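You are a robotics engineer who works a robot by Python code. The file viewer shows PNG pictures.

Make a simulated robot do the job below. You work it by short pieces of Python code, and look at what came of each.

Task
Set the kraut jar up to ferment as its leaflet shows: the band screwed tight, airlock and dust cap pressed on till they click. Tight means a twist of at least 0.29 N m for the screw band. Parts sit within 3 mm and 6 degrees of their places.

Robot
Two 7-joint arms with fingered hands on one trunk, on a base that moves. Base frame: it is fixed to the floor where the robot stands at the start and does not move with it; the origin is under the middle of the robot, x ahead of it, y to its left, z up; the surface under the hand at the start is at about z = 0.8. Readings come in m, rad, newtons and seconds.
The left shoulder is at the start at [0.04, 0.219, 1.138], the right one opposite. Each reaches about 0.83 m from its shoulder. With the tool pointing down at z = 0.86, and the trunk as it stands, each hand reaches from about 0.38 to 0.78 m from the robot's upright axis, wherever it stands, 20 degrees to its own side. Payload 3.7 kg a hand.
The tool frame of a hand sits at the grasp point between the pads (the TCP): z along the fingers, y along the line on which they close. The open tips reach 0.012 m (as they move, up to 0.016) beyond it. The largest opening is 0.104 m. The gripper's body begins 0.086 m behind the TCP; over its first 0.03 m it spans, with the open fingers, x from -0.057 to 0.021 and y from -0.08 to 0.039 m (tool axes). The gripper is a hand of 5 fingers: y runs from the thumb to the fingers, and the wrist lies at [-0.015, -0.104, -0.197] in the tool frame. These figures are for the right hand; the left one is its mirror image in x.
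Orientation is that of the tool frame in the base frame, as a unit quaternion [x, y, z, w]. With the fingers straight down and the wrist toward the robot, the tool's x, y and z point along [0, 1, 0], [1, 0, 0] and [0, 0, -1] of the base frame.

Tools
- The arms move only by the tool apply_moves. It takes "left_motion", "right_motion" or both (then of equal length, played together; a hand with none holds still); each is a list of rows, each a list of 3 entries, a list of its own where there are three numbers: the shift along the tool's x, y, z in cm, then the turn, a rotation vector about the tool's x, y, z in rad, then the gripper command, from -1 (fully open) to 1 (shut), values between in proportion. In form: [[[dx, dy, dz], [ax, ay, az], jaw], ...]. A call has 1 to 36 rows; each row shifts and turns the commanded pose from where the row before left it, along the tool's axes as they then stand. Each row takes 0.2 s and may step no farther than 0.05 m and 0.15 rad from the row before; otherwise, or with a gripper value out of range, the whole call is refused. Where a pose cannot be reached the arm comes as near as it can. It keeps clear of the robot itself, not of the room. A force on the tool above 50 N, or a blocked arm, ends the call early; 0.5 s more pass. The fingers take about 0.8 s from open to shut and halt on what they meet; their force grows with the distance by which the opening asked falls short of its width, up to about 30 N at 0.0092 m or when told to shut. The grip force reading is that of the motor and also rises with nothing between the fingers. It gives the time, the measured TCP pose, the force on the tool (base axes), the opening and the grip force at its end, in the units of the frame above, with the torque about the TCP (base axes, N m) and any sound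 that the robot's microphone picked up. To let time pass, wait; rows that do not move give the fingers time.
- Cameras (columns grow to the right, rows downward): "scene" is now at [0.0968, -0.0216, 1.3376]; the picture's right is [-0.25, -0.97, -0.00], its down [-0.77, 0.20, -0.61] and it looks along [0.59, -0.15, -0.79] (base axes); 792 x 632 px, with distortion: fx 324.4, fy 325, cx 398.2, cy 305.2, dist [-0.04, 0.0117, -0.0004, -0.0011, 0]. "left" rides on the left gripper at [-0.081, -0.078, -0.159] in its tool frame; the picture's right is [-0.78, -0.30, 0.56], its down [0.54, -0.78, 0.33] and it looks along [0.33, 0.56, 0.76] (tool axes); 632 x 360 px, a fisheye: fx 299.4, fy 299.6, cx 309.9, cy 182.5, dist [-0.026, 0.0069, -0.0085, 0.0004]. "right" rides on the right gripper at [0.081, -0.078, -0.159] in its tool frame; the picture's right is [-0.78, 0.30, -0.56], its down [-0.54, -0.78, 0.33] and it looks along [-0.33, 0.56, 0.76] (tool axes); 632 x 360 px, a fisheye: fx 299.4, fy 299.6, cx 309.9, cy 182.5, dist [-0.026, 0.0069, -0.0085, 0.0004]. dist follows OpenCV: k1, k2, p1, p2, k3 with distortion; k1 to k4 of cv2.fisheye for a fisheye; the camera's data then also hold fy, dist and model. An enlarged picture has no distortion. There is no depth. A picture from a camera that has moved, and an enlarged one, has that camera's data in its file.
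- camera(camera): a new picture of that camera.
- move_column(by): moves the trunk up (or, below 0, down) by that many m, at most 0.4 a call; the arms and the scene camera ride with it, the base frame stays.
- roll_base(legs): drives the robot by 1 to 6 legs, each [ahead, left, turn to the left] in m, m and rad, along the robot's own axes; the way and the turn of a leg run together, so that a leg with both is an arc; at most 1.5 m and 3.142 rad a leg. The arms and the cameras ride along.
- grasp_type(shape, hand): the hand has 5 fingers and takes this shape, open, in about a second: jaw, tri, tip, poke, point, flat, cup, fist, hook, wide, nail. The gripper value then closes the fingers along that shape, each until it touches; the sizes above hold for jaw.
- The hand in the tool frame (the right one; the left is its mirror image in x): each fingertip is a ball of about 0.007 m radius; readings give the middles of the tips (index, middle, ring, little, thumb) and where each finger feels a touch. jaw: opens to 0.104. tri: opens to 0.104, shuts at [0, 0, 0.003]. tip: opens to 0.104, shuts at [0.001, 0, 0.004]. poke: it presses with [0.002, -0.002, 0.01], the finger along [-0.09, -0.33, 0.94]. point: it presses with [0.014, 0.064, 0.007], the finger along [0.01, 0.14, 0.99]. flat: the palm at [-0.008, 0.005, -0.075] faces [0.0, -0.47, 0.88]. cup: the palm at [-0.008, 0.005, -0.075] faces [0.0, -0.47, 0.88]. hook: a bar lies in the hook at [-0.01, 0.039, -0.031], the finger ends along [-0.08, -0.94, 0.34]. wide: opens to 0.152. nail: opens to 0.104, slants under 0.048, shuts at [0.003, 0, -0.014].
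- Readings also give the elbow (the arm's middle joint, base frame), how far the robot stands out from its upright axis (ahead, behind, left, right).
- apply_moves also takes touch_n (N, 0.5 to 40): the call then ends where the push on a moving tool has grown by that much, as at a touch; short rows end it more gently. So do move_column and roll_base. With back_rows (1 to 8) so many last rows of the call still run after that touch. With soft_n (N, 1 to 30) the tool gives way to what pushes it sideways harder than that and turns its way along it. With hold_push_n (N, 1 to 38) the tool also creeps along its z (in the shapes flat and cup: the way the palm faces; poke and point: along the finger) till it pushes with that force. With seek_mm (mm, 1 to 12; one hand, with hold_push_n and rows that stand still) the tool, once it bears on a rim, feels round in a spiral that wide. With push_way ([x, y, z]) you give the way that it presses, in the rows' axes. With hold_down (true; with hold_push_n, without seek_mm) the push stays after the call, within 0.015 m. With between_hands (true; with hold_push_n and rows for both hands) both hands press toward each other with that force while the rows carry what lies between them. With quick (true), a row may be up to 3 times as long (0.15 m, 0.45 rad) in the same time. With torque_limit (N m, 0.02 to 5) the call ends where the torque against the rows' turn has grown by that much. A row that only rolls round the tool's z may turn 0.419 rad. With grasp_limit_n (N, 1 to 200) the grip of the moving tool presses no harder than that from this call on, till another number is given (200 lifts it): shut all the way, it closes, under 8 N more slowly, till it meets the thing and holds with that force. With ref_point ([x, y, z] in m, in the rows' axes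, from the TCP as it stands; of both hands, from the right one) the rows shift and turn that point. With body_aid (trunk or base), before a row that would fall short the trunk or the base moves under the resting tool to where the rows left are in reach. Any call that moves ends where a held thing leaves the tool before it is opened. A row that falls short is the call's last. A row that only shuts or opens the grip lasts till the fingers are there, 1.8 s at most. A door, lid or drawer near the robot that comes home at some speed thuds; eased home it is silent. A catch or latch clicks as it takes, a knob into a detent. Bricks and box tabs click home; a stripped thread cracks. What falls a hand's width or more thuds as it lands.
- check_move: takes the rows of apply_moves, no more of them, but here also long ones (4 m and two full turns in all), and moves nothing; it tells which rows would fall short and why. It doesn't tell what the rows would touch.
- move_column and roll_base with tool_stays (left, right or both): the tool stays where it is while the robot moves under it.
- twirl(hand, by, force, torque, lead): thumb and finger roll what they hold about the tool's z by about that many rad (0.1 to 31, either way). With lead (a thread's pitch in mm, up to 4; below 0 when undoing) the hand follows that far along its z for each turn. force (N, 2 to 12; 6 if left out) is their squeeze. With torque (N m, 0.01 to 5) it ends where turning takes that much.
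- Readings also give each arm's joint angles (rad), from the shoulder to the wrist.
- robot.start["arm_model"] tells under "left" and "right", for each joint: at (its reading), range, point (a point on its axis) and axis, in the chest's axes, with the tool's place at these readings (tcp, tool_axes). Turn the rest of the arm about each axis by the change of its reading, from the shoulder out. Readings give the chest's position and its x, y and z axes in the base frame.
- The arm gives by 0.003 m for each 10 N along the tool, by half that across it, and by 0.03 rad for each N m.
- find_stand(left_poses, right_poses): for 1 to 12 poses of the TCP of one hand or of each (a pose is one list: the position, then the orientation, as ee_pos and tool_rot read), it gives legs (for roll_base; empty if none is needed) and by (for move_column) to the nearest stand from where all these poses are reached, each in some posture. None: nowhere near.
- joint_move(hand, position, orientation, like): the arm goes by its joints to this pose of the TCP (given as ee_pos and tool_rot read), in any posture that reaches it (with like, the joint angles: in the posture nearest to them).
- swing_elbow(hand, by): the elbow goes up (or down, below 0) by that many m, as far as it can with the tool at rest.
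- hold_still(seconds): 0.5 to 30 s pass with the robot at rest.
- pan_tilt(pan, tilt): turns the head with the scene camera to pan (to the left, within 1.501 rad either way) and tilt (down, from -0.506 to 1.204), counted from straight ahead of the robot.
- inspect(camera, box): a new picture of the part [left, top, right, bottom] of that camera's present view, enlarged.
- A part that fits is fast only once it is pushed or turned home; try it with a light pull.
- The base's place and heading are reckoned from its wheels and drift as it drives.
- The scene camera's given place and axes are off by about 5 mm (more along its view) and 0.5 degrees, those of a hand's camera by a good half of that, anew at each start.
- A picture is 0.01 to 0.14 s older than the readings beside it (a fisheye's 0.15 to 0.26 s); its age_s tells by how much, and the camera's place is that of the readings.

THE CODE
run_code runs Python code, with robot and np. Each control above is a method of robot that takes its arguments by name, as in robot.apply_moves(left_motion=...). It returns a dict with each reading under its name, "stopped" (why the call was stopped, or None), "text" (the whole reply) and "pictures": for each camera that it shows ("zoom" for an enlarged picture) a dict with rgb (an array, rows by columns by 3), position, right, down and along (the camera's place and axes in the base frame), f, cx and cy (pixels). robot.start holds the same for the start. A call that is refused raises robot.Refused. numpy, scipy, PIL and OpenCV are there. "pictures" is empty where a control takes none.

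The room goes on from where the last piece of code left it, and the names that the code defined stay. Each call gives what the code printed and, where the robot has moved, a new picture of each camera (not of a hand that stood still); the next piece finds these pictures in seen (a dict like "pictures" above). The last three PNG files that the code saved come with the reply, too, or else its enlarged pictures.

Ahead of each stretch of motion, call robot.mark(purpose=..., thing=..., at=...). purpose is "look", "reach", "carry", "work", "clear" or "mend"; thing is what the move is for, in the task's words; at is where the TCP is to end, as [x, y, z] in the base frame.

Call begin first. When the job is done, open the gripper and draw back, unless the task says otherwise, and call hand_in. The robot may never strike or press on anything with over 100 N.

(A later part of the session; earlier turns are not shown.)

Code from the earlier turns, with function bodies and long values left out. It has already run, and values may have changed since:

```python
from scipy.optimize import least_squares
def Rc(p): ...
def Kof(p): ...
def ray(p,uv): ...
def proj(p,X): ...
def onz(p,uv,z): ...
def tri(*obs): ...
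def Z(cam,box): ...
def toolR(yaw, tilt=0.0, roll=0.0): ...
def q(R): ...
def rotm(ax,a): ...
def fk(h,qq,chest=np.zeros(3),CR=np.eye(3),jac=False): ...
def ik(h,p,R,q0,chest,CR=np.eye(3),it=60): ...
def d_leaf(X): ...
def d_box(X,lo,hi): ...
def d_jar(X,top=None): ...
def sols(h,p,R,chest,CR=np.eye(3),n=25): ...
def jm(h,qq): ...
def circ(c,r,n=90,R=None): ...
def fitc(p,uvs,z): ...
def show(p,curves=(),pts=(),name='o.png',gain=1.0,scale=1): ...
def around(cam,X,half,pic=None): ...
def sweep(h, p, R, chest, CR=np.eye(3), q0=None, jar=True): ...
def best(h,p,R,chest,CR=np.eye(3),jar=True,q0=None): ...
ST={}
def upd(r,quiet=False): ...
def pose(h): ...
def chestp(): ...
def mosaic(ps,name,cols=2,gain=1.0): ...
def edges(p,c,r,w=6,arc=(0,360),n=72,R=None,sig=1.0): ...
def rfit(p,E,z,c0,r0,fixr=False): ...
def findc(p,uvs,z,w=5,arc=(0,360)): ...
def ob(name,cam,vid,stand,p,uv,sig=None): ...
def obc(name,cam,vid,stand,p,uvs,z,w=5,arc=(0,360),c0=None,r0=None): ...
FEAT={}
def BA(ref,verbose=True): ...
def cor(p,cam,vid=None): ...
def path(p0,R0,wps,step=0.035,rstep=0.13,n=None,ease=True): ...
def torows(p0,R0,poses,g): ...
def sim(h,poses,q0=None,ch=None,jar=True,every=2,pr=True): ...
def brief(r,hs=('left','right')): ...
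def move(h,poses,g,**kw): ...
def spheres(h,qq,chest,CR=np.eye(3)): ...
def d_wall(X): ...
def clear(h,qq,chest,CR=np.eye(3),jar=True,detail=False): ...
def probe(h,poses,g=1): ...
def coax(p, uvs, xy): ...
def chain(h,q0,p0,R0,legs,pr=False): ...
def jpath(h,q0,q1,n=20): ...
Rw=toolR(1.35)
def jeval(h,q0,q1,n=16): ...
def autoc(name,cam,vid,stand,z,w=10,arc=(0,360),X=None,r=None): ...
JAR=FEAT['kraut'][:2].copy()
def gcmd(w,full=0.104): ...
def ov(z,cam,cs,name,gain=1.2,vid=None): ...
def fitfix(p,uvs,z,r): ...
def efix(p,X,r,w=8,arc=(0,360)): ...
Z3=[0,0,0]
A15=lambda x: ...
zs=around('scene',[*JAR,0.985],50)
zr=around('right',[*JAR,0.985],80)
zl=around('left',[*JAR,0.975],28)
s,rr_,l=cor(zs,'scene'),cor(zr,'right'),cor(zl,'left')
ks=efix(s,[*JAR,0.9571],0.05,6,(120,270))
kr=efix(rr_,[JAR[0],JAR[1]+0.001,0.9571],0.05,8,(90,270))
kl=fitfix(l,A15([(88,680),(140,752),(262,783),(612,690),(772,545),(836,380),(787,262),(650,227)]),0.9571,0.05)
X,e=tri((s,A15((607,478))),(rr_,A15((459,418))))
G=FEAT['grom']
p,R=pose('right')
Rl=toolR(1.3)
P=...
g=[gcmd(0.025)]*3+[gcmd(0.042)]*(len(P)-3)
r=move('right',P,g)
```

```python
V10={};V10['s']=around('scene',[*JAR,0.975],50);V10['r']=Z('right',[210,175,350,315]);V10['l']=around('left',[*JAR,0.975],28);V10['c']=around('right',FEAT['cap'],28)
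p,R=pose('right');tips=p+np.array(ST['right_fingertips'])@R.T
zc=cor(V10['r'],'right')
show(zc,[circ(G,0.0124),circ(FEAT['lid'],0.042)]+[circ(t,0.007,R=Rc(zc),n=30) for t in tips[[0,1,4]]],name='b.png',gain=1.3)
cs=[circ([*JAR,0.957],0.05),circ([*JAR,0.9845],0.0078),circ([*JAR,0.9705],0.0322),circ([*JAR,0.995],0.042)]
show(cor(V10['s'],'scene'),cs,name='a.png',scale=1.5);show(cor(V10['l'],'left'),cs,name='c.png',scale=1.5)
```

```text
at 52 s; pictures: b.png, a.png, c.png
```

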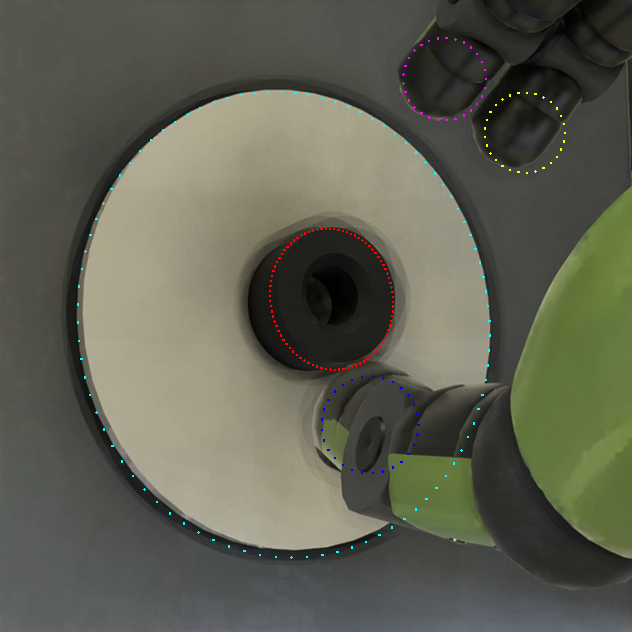

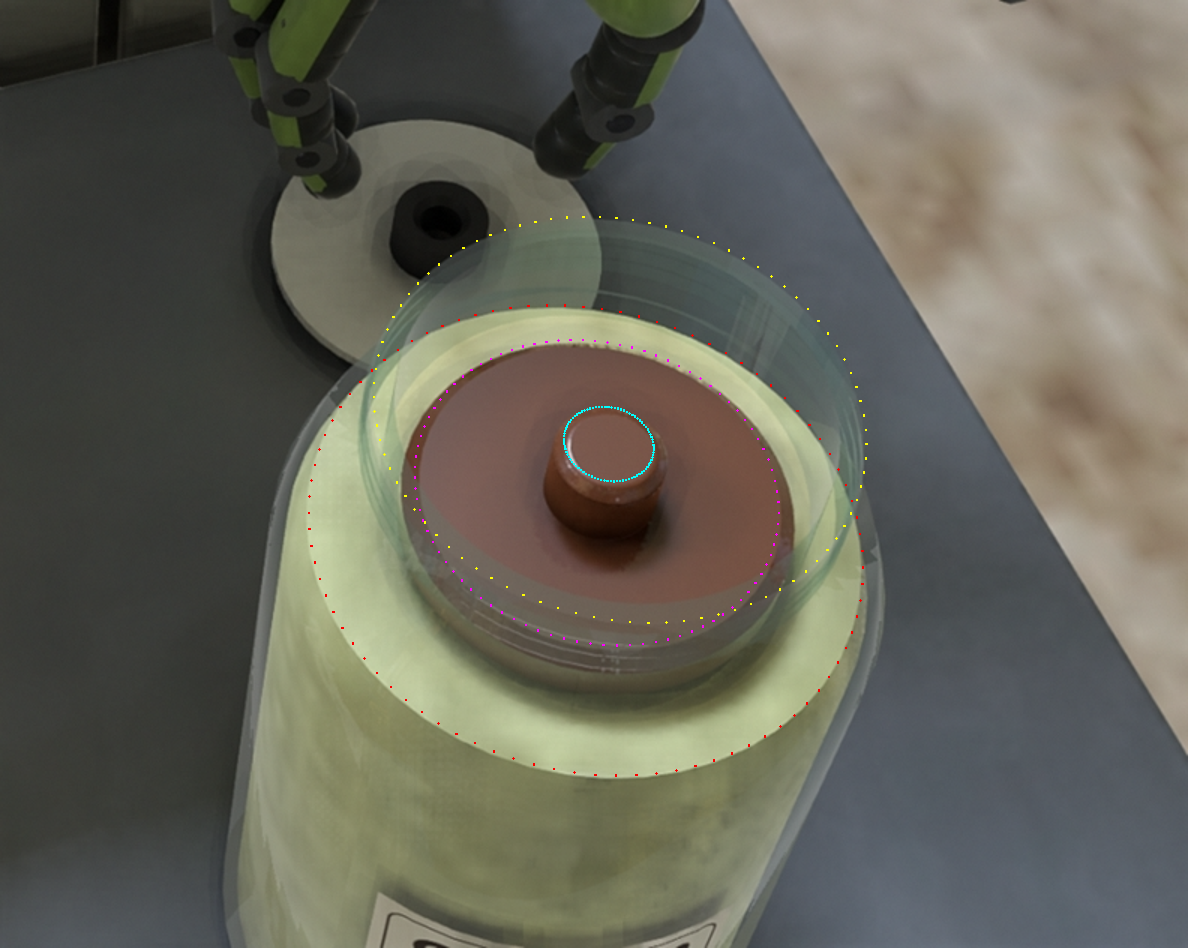

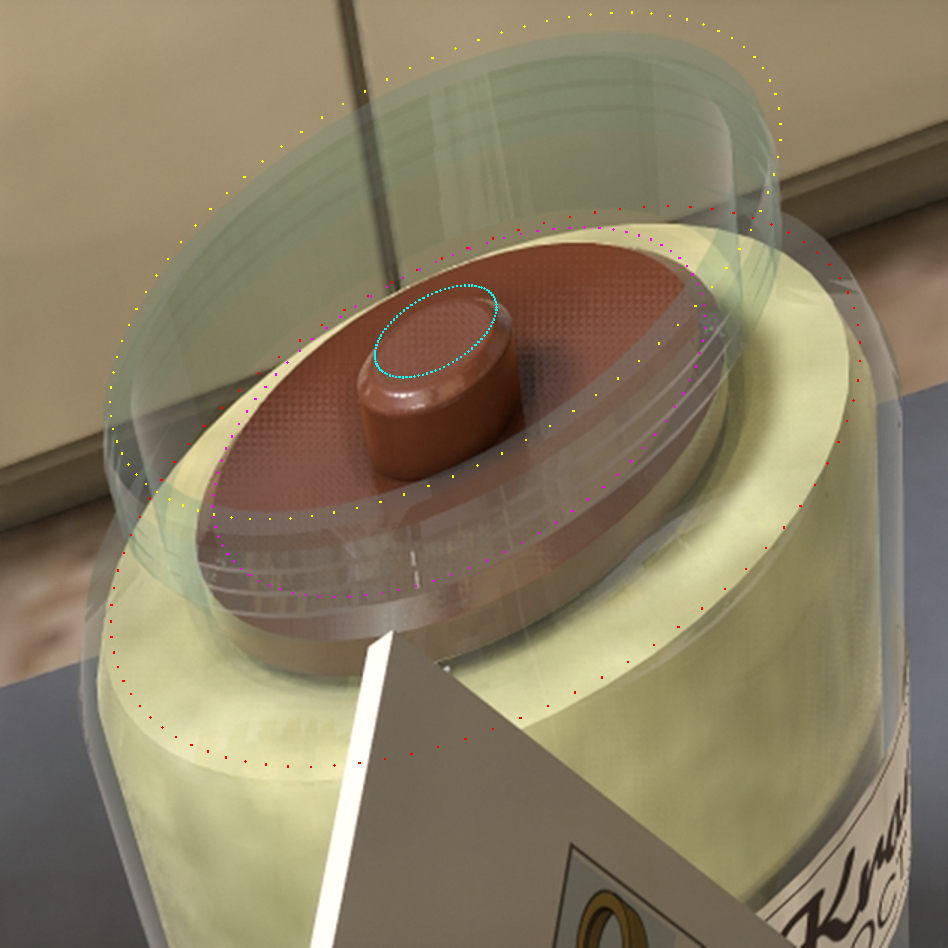

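```python
gg=onz(cor(V10['r'],'right'),(331,295),G[2]);print(gg,G)
p,R=pose('right');T=np.array([gg[0],gg[1]-0.0005,0])
P=[(p*[.4,.4,0]+T*0.6+[0,0,0.846],Rl),(T+[0,0,0.836],Rl),(T+[0,0,0.829],Rl),(T+[0,0,0.825],Rl),(T+[0,0,0.8225],Rl),(T+[0,0,0.8205],Rl),(T+[0,0,0.819],Rl)]
r=move('right',P,gcmd(0.038),touch_n=2);print(r['right_fingertips'])
```

```text
[ 0.7037 -0.3448  0.8192] [ 0.7043 -0.3452  0.8192]
stopped: stopped in row 7 (right hand): the force on the tool changed by as much as was asked; the commanded pose now lies on the row's line, as far along as the tool got t 54.5
right p [ 0.7047 -0.3483  0.8214] yaw 1.3 z [ 0.002  0.002 -1.   ] F [0.7, 0.1, -0.5] M [0.03, 0.02, 0.01] w 0.0381 g 0.1 q [1.148, 0.82, -1.546, 1.215, 2.046, -0.864, -1.222] elb [0.4317, -0.5444, 1.1261]
   left_touch : [[-0.0052, 0.0466, 0.0004], [0.0114, 0.0478, 0.0045], [0.0252, 0.044, 0.0], None, [-0.0003, -0.0451, 0.0012]]
   right joints allow a turn about the tool's z of : [0.349, -1.047]
   stopped in row 7 (right hand) : the force on the tool changed by as much as was asked; the commanded pose now lies on the row's line, as far along as the tool got
[[0.0081, 0.0261, 0.0038], [-0.0095, 0.0255, 0.0038], [-0.0248, -0.0067, -0.0552], [-0.0362, -0.0088, -0.0621], [0.0006, -0.0274, 0.003]]
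at 54 s; pictures: scene, right
```

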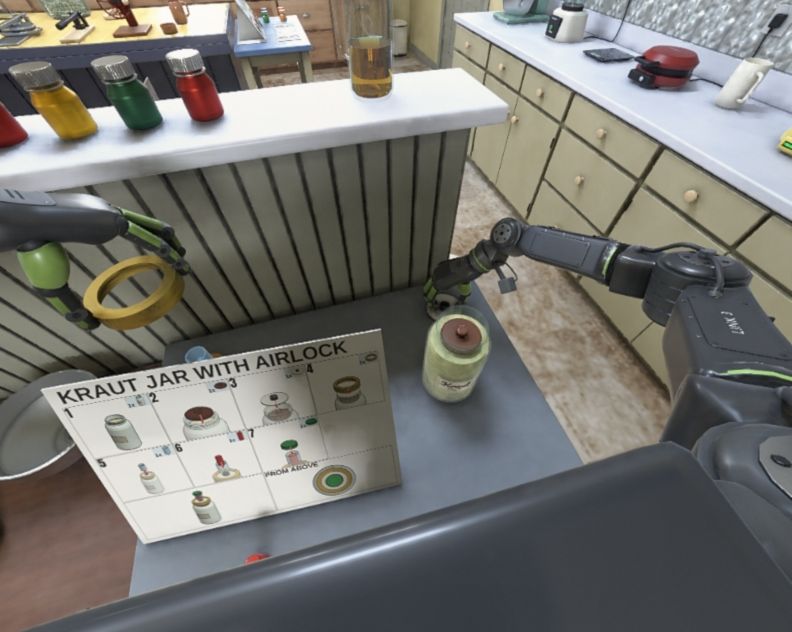

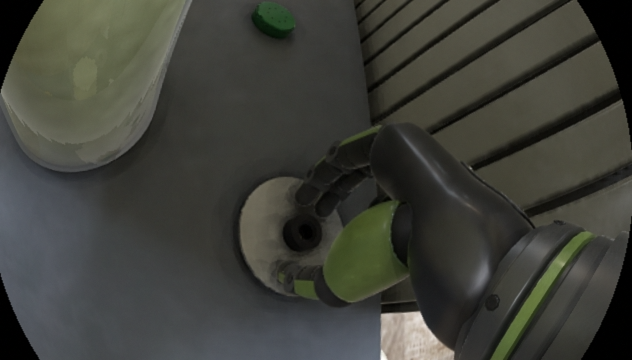

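```python
zr=Z('right',[230,165,370,305]);zc=cor(zr,'right');p,R=pose('right')
c_,fr=efix(zc,[G[0],G[1]-0.001,0.8085],0.042,12,(90,270));print(c_,fr,R.T@(np.array([*c_,0.8085])-p))
tips=p+np.array(ST['right_fingertips'])@R.T
show(zc,[circ([*c_,0.82],0.0124),circ([*c_,0.8085],0.042)]+[circ(t,0.007,R=Rc(zc),n=30) for t in tips[[0,1,4]]],name='b.png',gain=1.5)
```

```text
[ 0.7051 -0.3453] 1.0 [0.0004 0.0029 0.0129]
at 54 s; pictures: b.png
```

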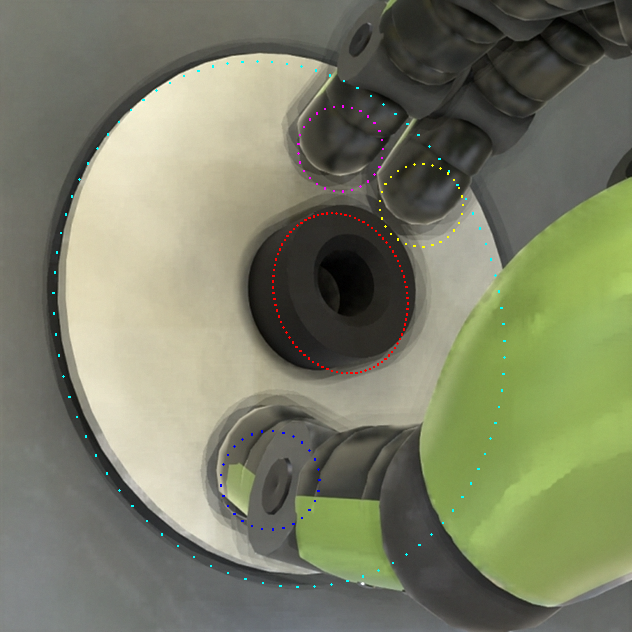

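```python
rows=[[[0,0.28,-0.04],Z3,gcmd(0.038)],[Z3,Z3,gcmd(0.038)],[Z3,Z3,1]]
r=upd(robot.apply_moves(right_motion=rows,grasp_limit_n=8),True);brief(r,['right']);print(r['right_fingertips'])
zl0=Z('right',[230,165,370,305]);show(zl0,name='a.png',gain=1.5)
```

```text
stopped: None t 56.5
right p [ 0.7046 -0.3455  0.8209] yaw 1.3 z [ 0.002  0.002 -1.   ] F [-0.1, -0.7, -0.3] M [-0.01, 0.01, 0.0] w 0.0173 g 8.2 q [1.15, 0.819, -1.546, 1.216, 2.042, -0.862, -1.215] elb [0.4325, -0.5474, 1.1282]
   left_mean force : [-0.11, -0.22, -0.4]
   left_touch : [[-0.0044, 0.0465, 0.0003], [0.011, 0.048, 0.0046], [0.0247, 0.044, 0.0003], None, [-0.0001, -0.045, -0.0004]]
   right_mean force : [0.18, 0.24, 0.12]
   right_touch : [[0.005, 0.0103, 0.0036], [-0.0051, 0.0104, 0.0043], None, None, [0.0007, -0.0124, 0.0029]]
   right joints allow a turn about the tool's z of : [0.349, -1.047]
[[0.0076, 0.0125, 0.0044], [-0.0094, 0.0149, 0.0038], [-0.0246, -0.0077, -0.0563], [-0.0363, -0.0081, -0.0631], [0.0004, -0.0182, 0.0028]]
at 56 s; pictures: scene, right, a.png
```

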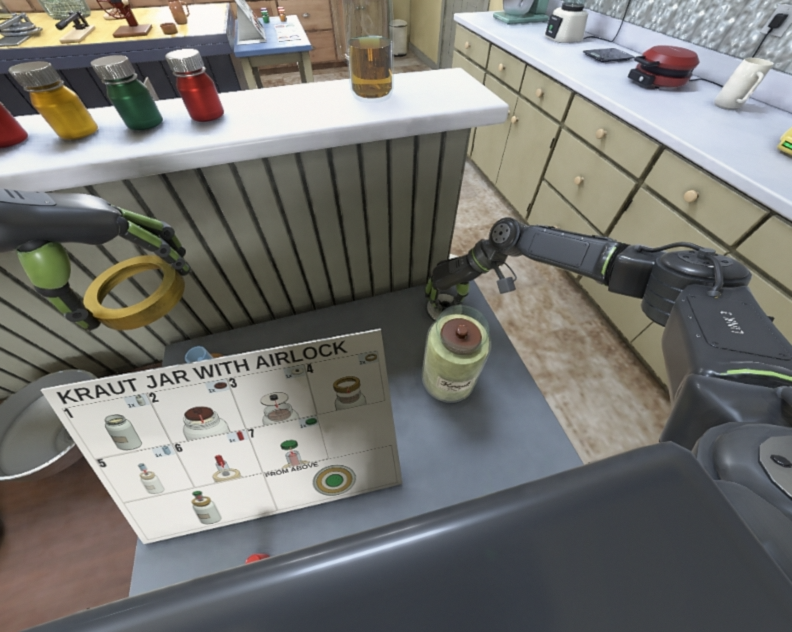

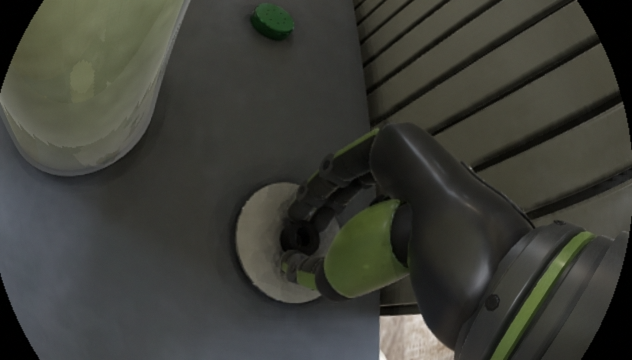

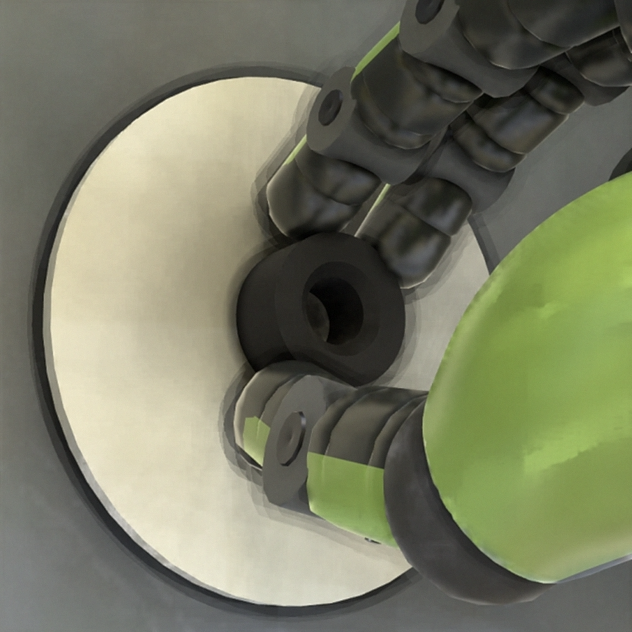

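```python
robot.mark(purpose='carry',thing='lid',at=[0.533,-0.296,1.01])
p,R=pose('right');T=np.array([JAR[0],JAR[1]+0.0003,1.03])
P=[(p+[0,0,0.005],Rl),(p+[0,0,0.014],Rl)]+path(p+[0,0,0.014],Rl,[([0.692,-0.345,0.92],Rl),([0.655,-0.34,1.015],Rl),([0.605,-0.322,1.047],Rl),(T,Rl)],step=0.028)[1:]
sim('right',P,jar=2,every=3)
r=move('right',P,1);print(r['right_fingertips'])
V11={};V11['s']=around('scene',[*JAR,0.995],50);V11['r']=Z('right',[200,160,370,330]);V11['l']=around('left',[*JAR,1.0],28)
p,R=pose('right');W=p+R@np.array([0,0,0.013]);print(W)
cs=[circ([*JAR,0.9945],0.042),circ([*JAR,0.957],0.05),circ(W,0.042),circ(W+[0,0,0.0115],0.0124)]
ov(V11['s'],'scene',cs,'a.png',1.0);ov(V11['r'],'right',cs,'b.png',1.0);ov(V11['l'],'left',cs,'c.png',1.0)
```

```text
0 True [ 0.705 -0.346  0.826] [ 1.16  0.81 -1.54  1.21  2.05 -0.88 -1.22] elb [ 0.43 -0.54  1.13] {'wall': 0.02}
3 True [ 0.698 -0.345  0.891] [ 1.28  0.91 -1.55  1.37  2.01 -0.94 -1.07] elb [ 0.42 -0.56  1.16] {'wall': 0.027}
6 True [ 0.677 -0.344  0.971] [ 1.43  1.01 -1.54  1.56  1.99 -1.03 -0.91] elb [ 0.41 -0.58  1.2 ] {}
9 True [ 0.634 -0.333  1.035] [ 1.55  1.12 -1.51  1.78  1.98 -1.1  -0.73] elb [ 0.38 -0.6   1.22] {}
12 True [ 0.562 -0.307  1.043] [ 1.58  1.24 -1.52  2.1   1.91 -1.04 -0.52] elb [ 0.34 -0.62  1.22] {}
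14 True [ 0.533 -0.297  1.03 ] [ 1.56  1.29 -1.54  2.22  1.84 -0.99 -0.44] elb [ 0.33 -0.63  1.22] {}
stopped: None t 60.0
right p [ 0.5341 -0.2972  1.0313] yaw 1.296 z [-0.    -0.002 -1.   ] F [-0.1, 0.6, -0.1] M [0.03, 0.03, 0.0] w 0.0166 g 7.9 q [1.522, 1.276, -1.484, 2.224, 1.822, -1.012, -0.414] elb [0.3311, -0.6296, 1.2204]
   left_touch : [[-0.0037, 0.0469, 0.0], [0.0116, 0.0481, 0.0038], [0.0245, 0.0439, 0.0], None, [0.0003, -0.0451, 0.0005]]
   right_touch : [[0.005, 0.009, 0.0034], [-0.0048, 0.0098, 0.0033], None, None, [0.0004, -0.0118, 0.003]]
   right joints allow a turn about the tool's z of : [0.698, -3.142]
[[0.0094, 0.0119, 0.0044], [-0.0083, 0.0145, 0.0043], [-0.0249, -0.0034, -0.0661], [-0.037, -0.0048, -0.0711], [-0.0001, -0.0166, 0.0032]]
[ 0.5341 -0.2972  1.0183]
at 60 s; pictures: scene, right, a.png, b.png, c.png
```

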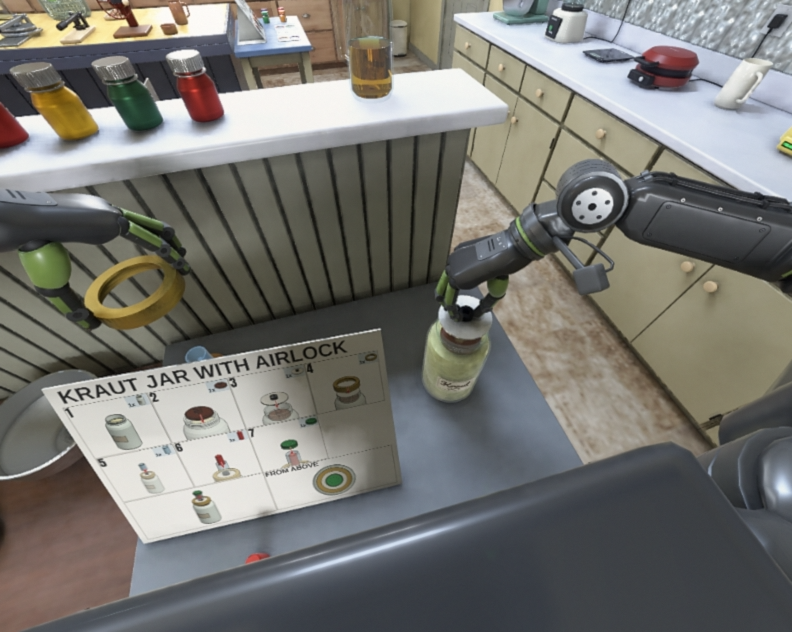

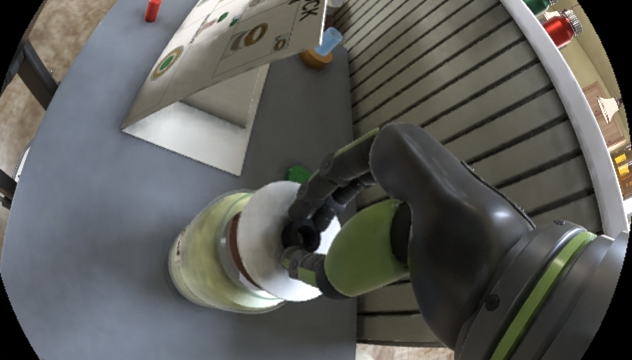

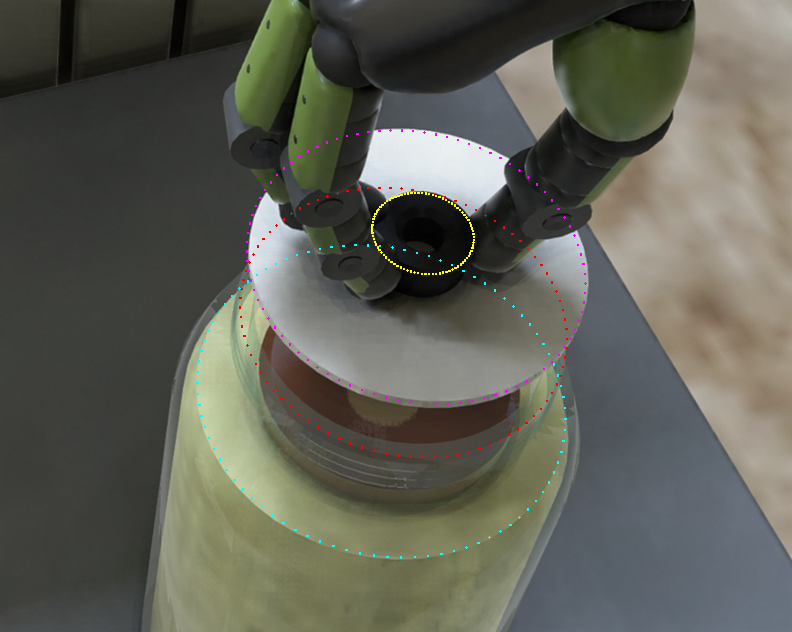

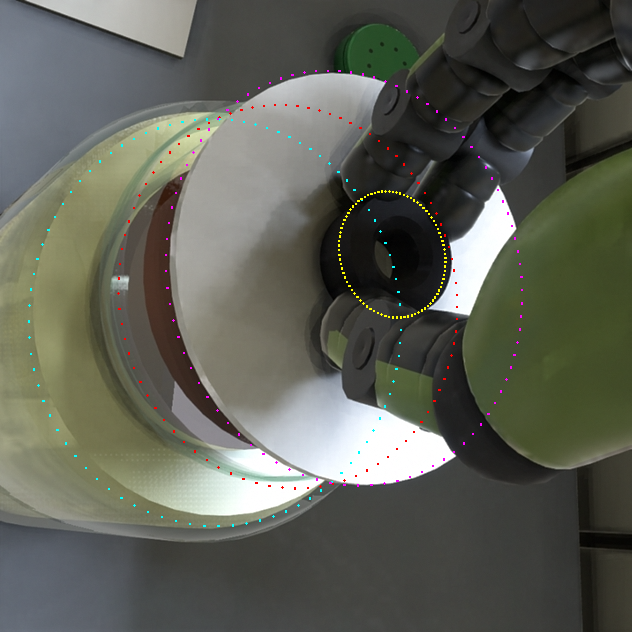

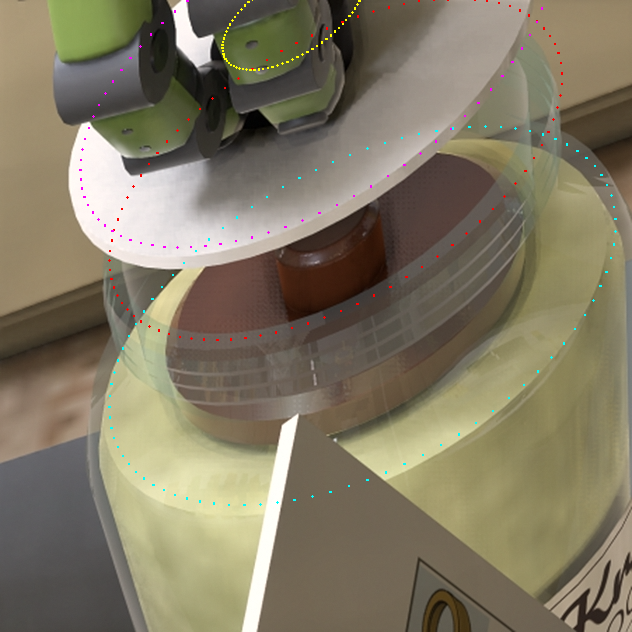

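```python
def anchor(z,cam,X,r,arc,w=12,uvs=None):
    # shift the corrected camera so that the known circle X,r is seen where it is
    zc=cor(z,cam)
    c_=fitfix(zc,uvs,X[2],r)[0] if uvs is not None else efix(zc,X,r,w,arc)[0]
    zc['position']=zc['position']-np.r_[c_-np.array(X[:2]),0];print(cam,'shift',c_-np.array(X[:2]));return zc
def fit3d(views,c0,r,fixr=True,tilt=True):
    def f(x):
        n=rotm([1,0,0],x[3])@rotm([0,1,0],x[4])@np.array([0,0,1.]) if tilt else np.array([0,0,1.]);out=[]
        for p,uvs in views:
            for uv in uvs:
                o,d=ray(p,uv);X=o+d*((x[:3]-o)@n)/(d@n);out.append(np.linalg.norm(X-x[:3])-(r if fixr else x[5]))
        return np.array(out)
    s=least_squares(f,[*c0,0,0,r],loss='soft_l1',f_scale=0.0003,x_scale=[1e-3]*3+[.02,.02,1e-3])
    return s.x,round(float(np.sqrt(np.mean(s.fun**2))),5)
KC=np.array([*JAR,0.9571])
s=anchor(V11['s'],'scene',KC,0.05,(120,270),6);rr_=anchor(V11['r'],'right',KC+[0,0,0],0.05,(100,260),12)
l=anchor(V11['l'],'left',KC,0.05,None,uvs=[(101,455),(135,500),(215,516),(420,460),(540,360),(604,250),(565,165),(480,140)])
vs=[(s,[(248,255),(265,190),(400,128),(470,140),(588,285),(555,362),(500,393),(435,402),(350,383),(280,328)]),
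(rr_,[(177,270),(190,170),(240,103),(330,72),(390,86),(195,350),(250,432),(310,473),(370,483),(440,460),(510,212)]),
(l,[(69,180),(85,228),(165,255),(260,238),(360,190),(450,117),(510,40),(100,100)])]
print(fit3d(vs,W,0.042),fit3d(vs,W,0.042,tilt=False),JAR)
for v in vs: print(fitfix(v[0],v[1],1.0183,0.042))
x,_=fit3d(vs,W,0.042);Rt=rotm([1,0,0],x[3])@rotm([0,1,0],x[4])
for z_,n in((s,'a.png'),(rr_,'b.png'),(l,'c.png')): show(z_,[circ(x[:3],0.042,R=Rt),circ([*JAR,0.9945],0.042),circ(KC,0.05)],name=n,scale=1.4)
```

```text
scene shift [-0.0003  0.0006]
right shift [0.0003 0.0023]
left shift [0.0029 0.0025]
(array([ 0.5346, -0.2989,  1.0187, -0.0102,  0.0065,  0.042 ]), 0.0007) (array([ 0.5348, -0.2989,  1.0184,  0.    ,  0.    ,  0.042 ]), 0.00072) [ 0.5333 -0.2977]
(array([ 0.5349, -0.2986]), 0.0005)
(array([ 0.5352, -0.299 ]), 0.0012)
(array([ 0.5338, -0.2992]), 0.0018)
at 60 s; pictures: a.png, b.png, c.png
```

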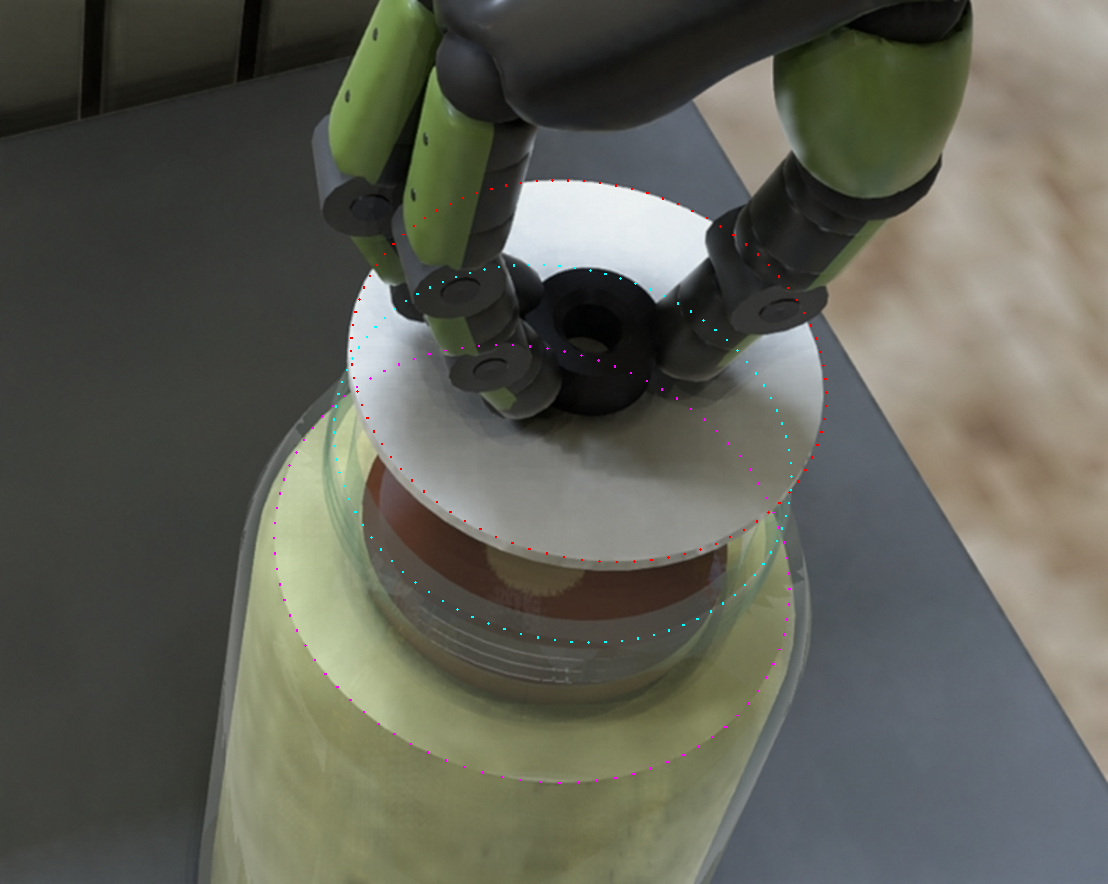

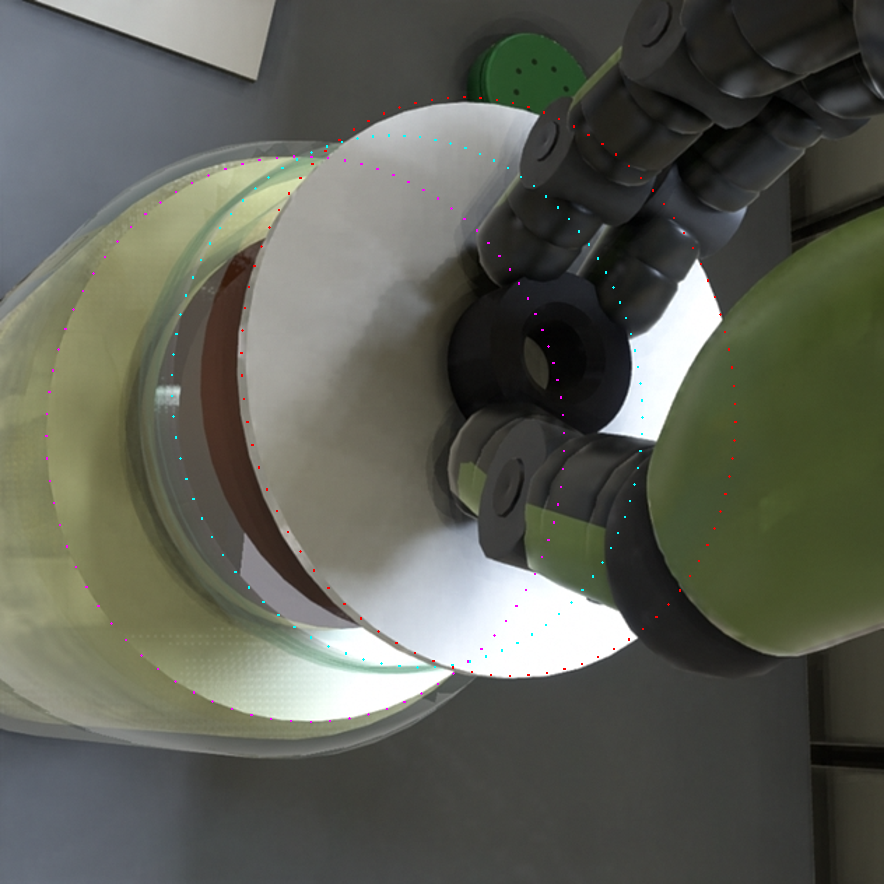

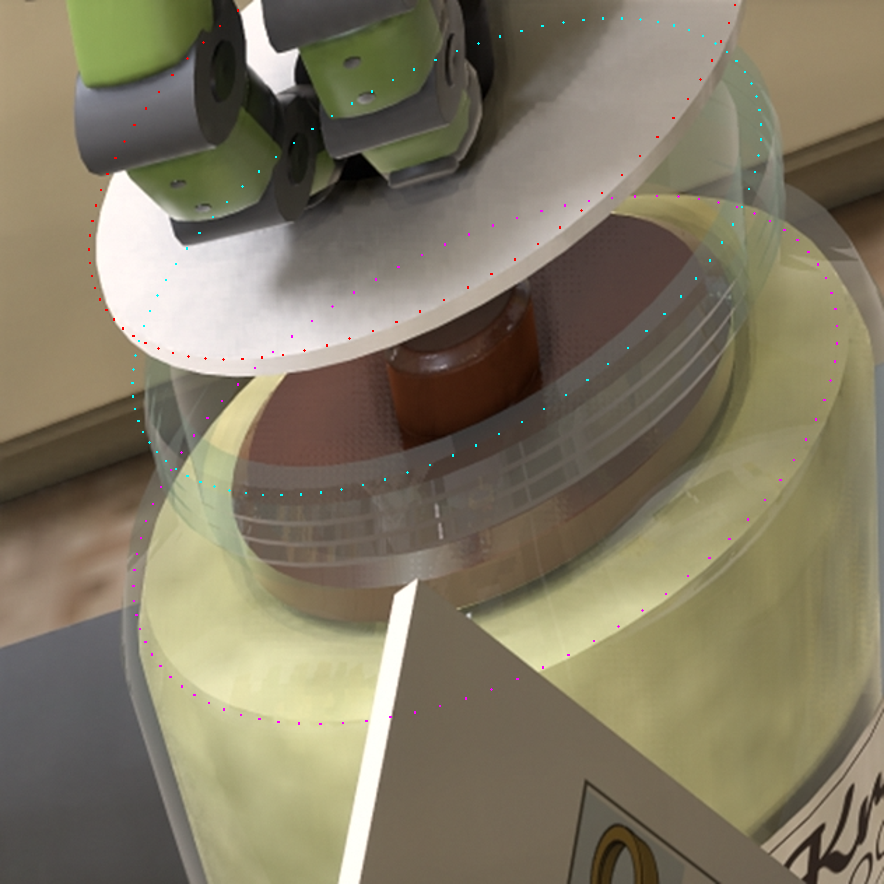

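```python
p,R=pose('right');d=np.array([-0.0015,0.0012,0])
P=[(p+d+[0,0,-z_],R) for z_ in (0.004,0.009,0.014,0.017,0.0195,0.0215,0.023,0.0245,0.026)]
r=move('right',P,1,touch_n=2.5);print(r['right_fingertips'])
V12={};V12['s']=around('scene',[*JAR,0.985],50);V12['r']=Z('right',[200,160,370,330]);V12['l']=around('left',[*JAR,0.985],28)
s=anchor(V12['s'],'scene',KC,0.05,(120,270),6);rr_=anchor(V12['r'],'right',KC+[0,0,0],0.05,(100,260),12)
cs=[circ([*JAR,0.997],0.042),circ(KC,0.05)]
show(s,cs,name='a.png',scale=1.4);show(rr_,cs,name='b.png',scale=1.4);show(V12['l'],name='c.png',scale=1.4)
```

```text
stopped: stopped in row 7 (right hand): the force on the tool changed by as much as was asked; the commanded pose now lies on the row's line, as far along as the tool got t 62.0
right p [ 0.5323 -0.2945  1.0115] yaw 1.3 z [ 0.001 -0.004 -1.   ] F [-0.3, -0.3, 0.9] M [-0.02, -0.04, -0.01] w 0.0166 g 8.1 q [1.504, 1.272, -1.545, 2.229, 1.777, -0.953, -0.421] elb [0.334, -0.6281, 1.2176]
   left_touch : [[-0.0048, 0.0469, -0.0004], [0.0107, 0.0484, 0.0036], [0.0263, 0.0431, -0.0004], None, [0.0006, -0.0452, 0.0011]]
   right_touch : [[0.0051, 0.009, 0.0043], [-0.005, 0.01, 0.0044], None, None, [-0.0002, -0.0115, 0.0032]]
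   right joints allow a turn about the tool's z of : [0.698, -3.142]
   stopped in row 7 (right hand) : the force on the tool changed by as much as was asked; the commanded pose now lies on the row's line, as far along as the tool got
[[0.0094, 0.0119, 0.0044], [-0.0089, 0.0136, 0.0024], [-0.0249, -0.0034, -0.0661], [-0.037, -0.0048, -0.0711], [0.0, -0.018, 0.0024]]
scene shift [-0.0002  0.0006]
right shift [0.0001 0.0024]
at 62 s; pictures: scene, right, a.png, b.png, c.png
```

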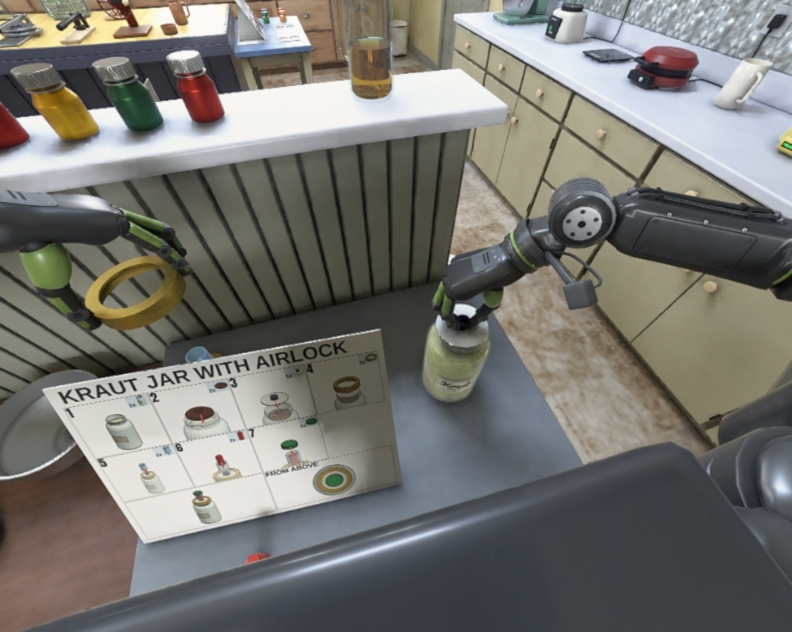

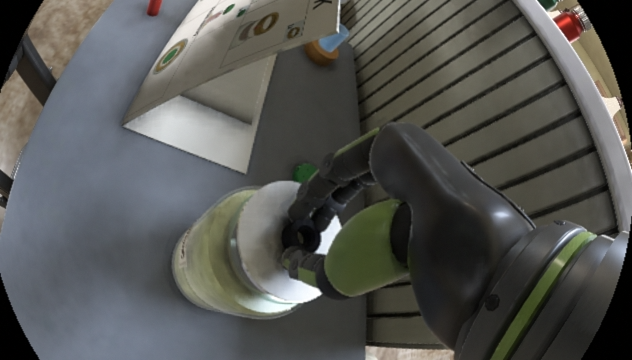

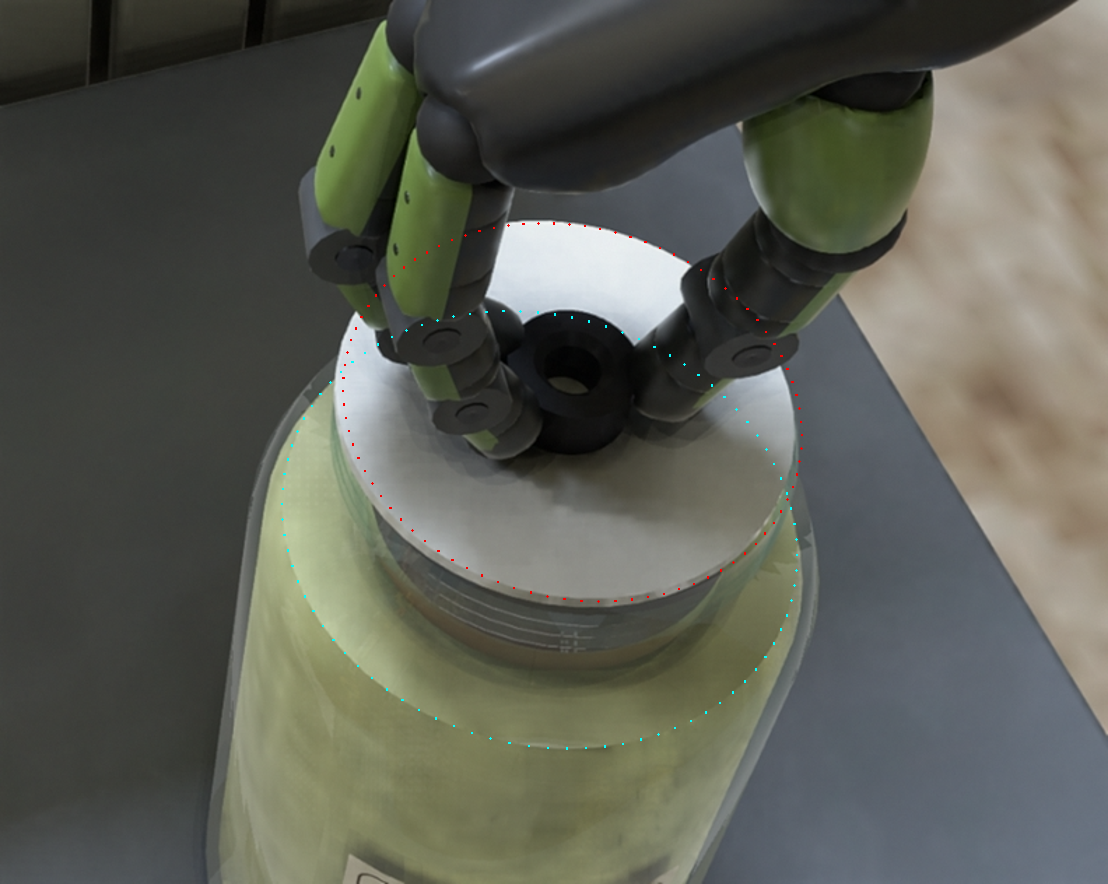

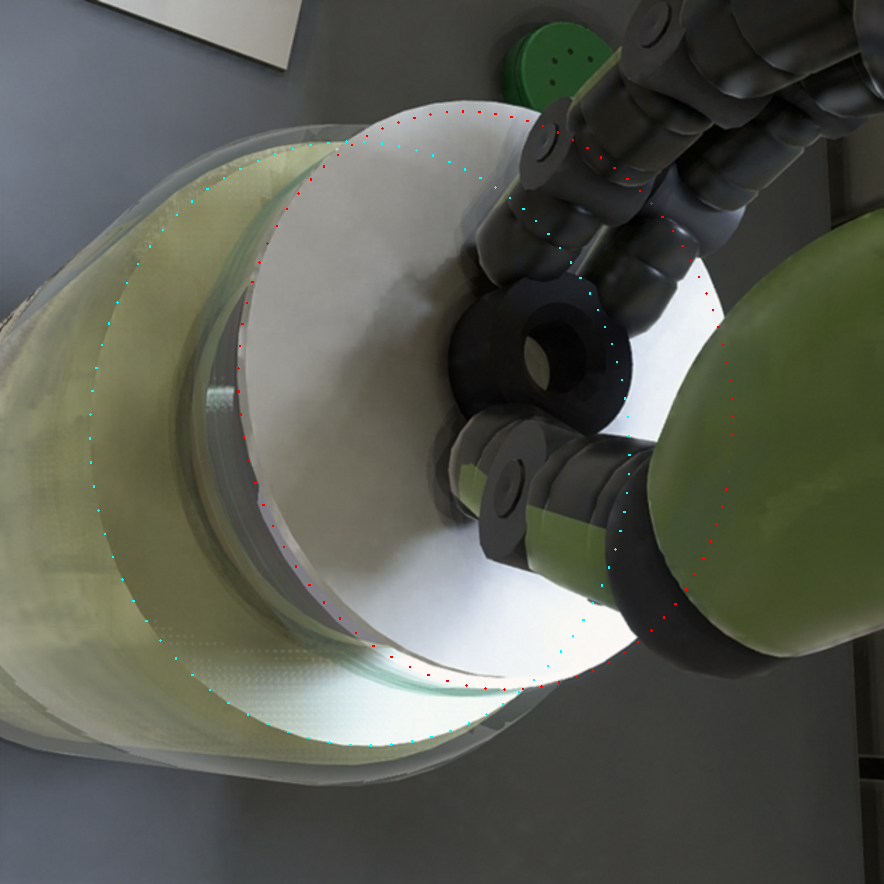

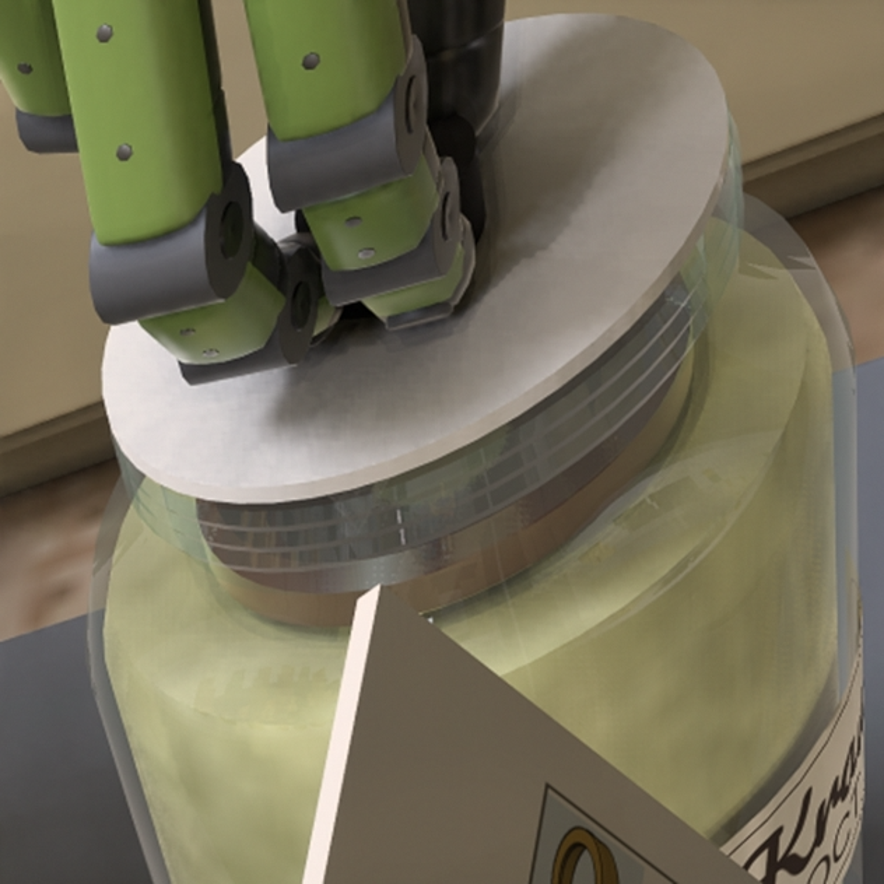

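```python
p,R=pose('right');d=np.array([-0.0004,-0.0015,0])
r=move('right',[(p+d,R),(p+d+[0,0,-0.0004],R)],1)
V12['s']=around('scene',[*JAR,0.985],50);V12['r']=Z('right',[200,160,370,330])
s=anchor(V12['s'],'scene',KC,0.05,(120,270),6);rr_=anchor(V12['r'],'right',KC+[0,0,0],0.05,(100,260),12)
print(efix(s,[*JAR,0.9972],0.042,5,(-40,30)),efix(s,[*JAR,0.9972],0.042,5,(60,330)))
cs=[circ([*JAR,0.9972],0.042),circ(KC,0.05)]
show(s,cs,name='a.png',scale=1.4);show(rr_,cs,name='b.png',scale=1.4)
```

```text
stopped: None t 62.8
right p [ 0.5309 -0.2972  1.0122] yaw 1.296 z [-0.001 -0.004 -1.   ] F [-0.3, -0.2, 1.9] M [0.01, 0.0, 0.02] w 0.0166 g 7.4 q [1.501, 1.283, -1.543, 2.231, 1.78, -0.955, -0.429] elb [0.3269, -0.6261, 1.2151]
   left_touch : [[-0.0048, 0.0471, 0.0004], [0.0113, 0.0478, 0.0044], [0.0252, 0.0445, -0.0002], None, [-0.0003, -0.0441, 0.0003]]
   right_touch : [[0.0049, 0.0091, 0.0036], [-0.0049, 0.0099, 0.0047], None, None, [0.0012, -0.0117, 0.0035]]
   right joints allow a turn about the tool's z of : [0.698, -3.142]
scene shift [-0.0002  0.0007]
right shift [0.0002 0.0022]
(array([ 0.5328, -0.2988]), 0.96) (array([ 0.5329, -0.2987]), 0.97)
at 63 s; pictures: scene, a.png, b.png
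```

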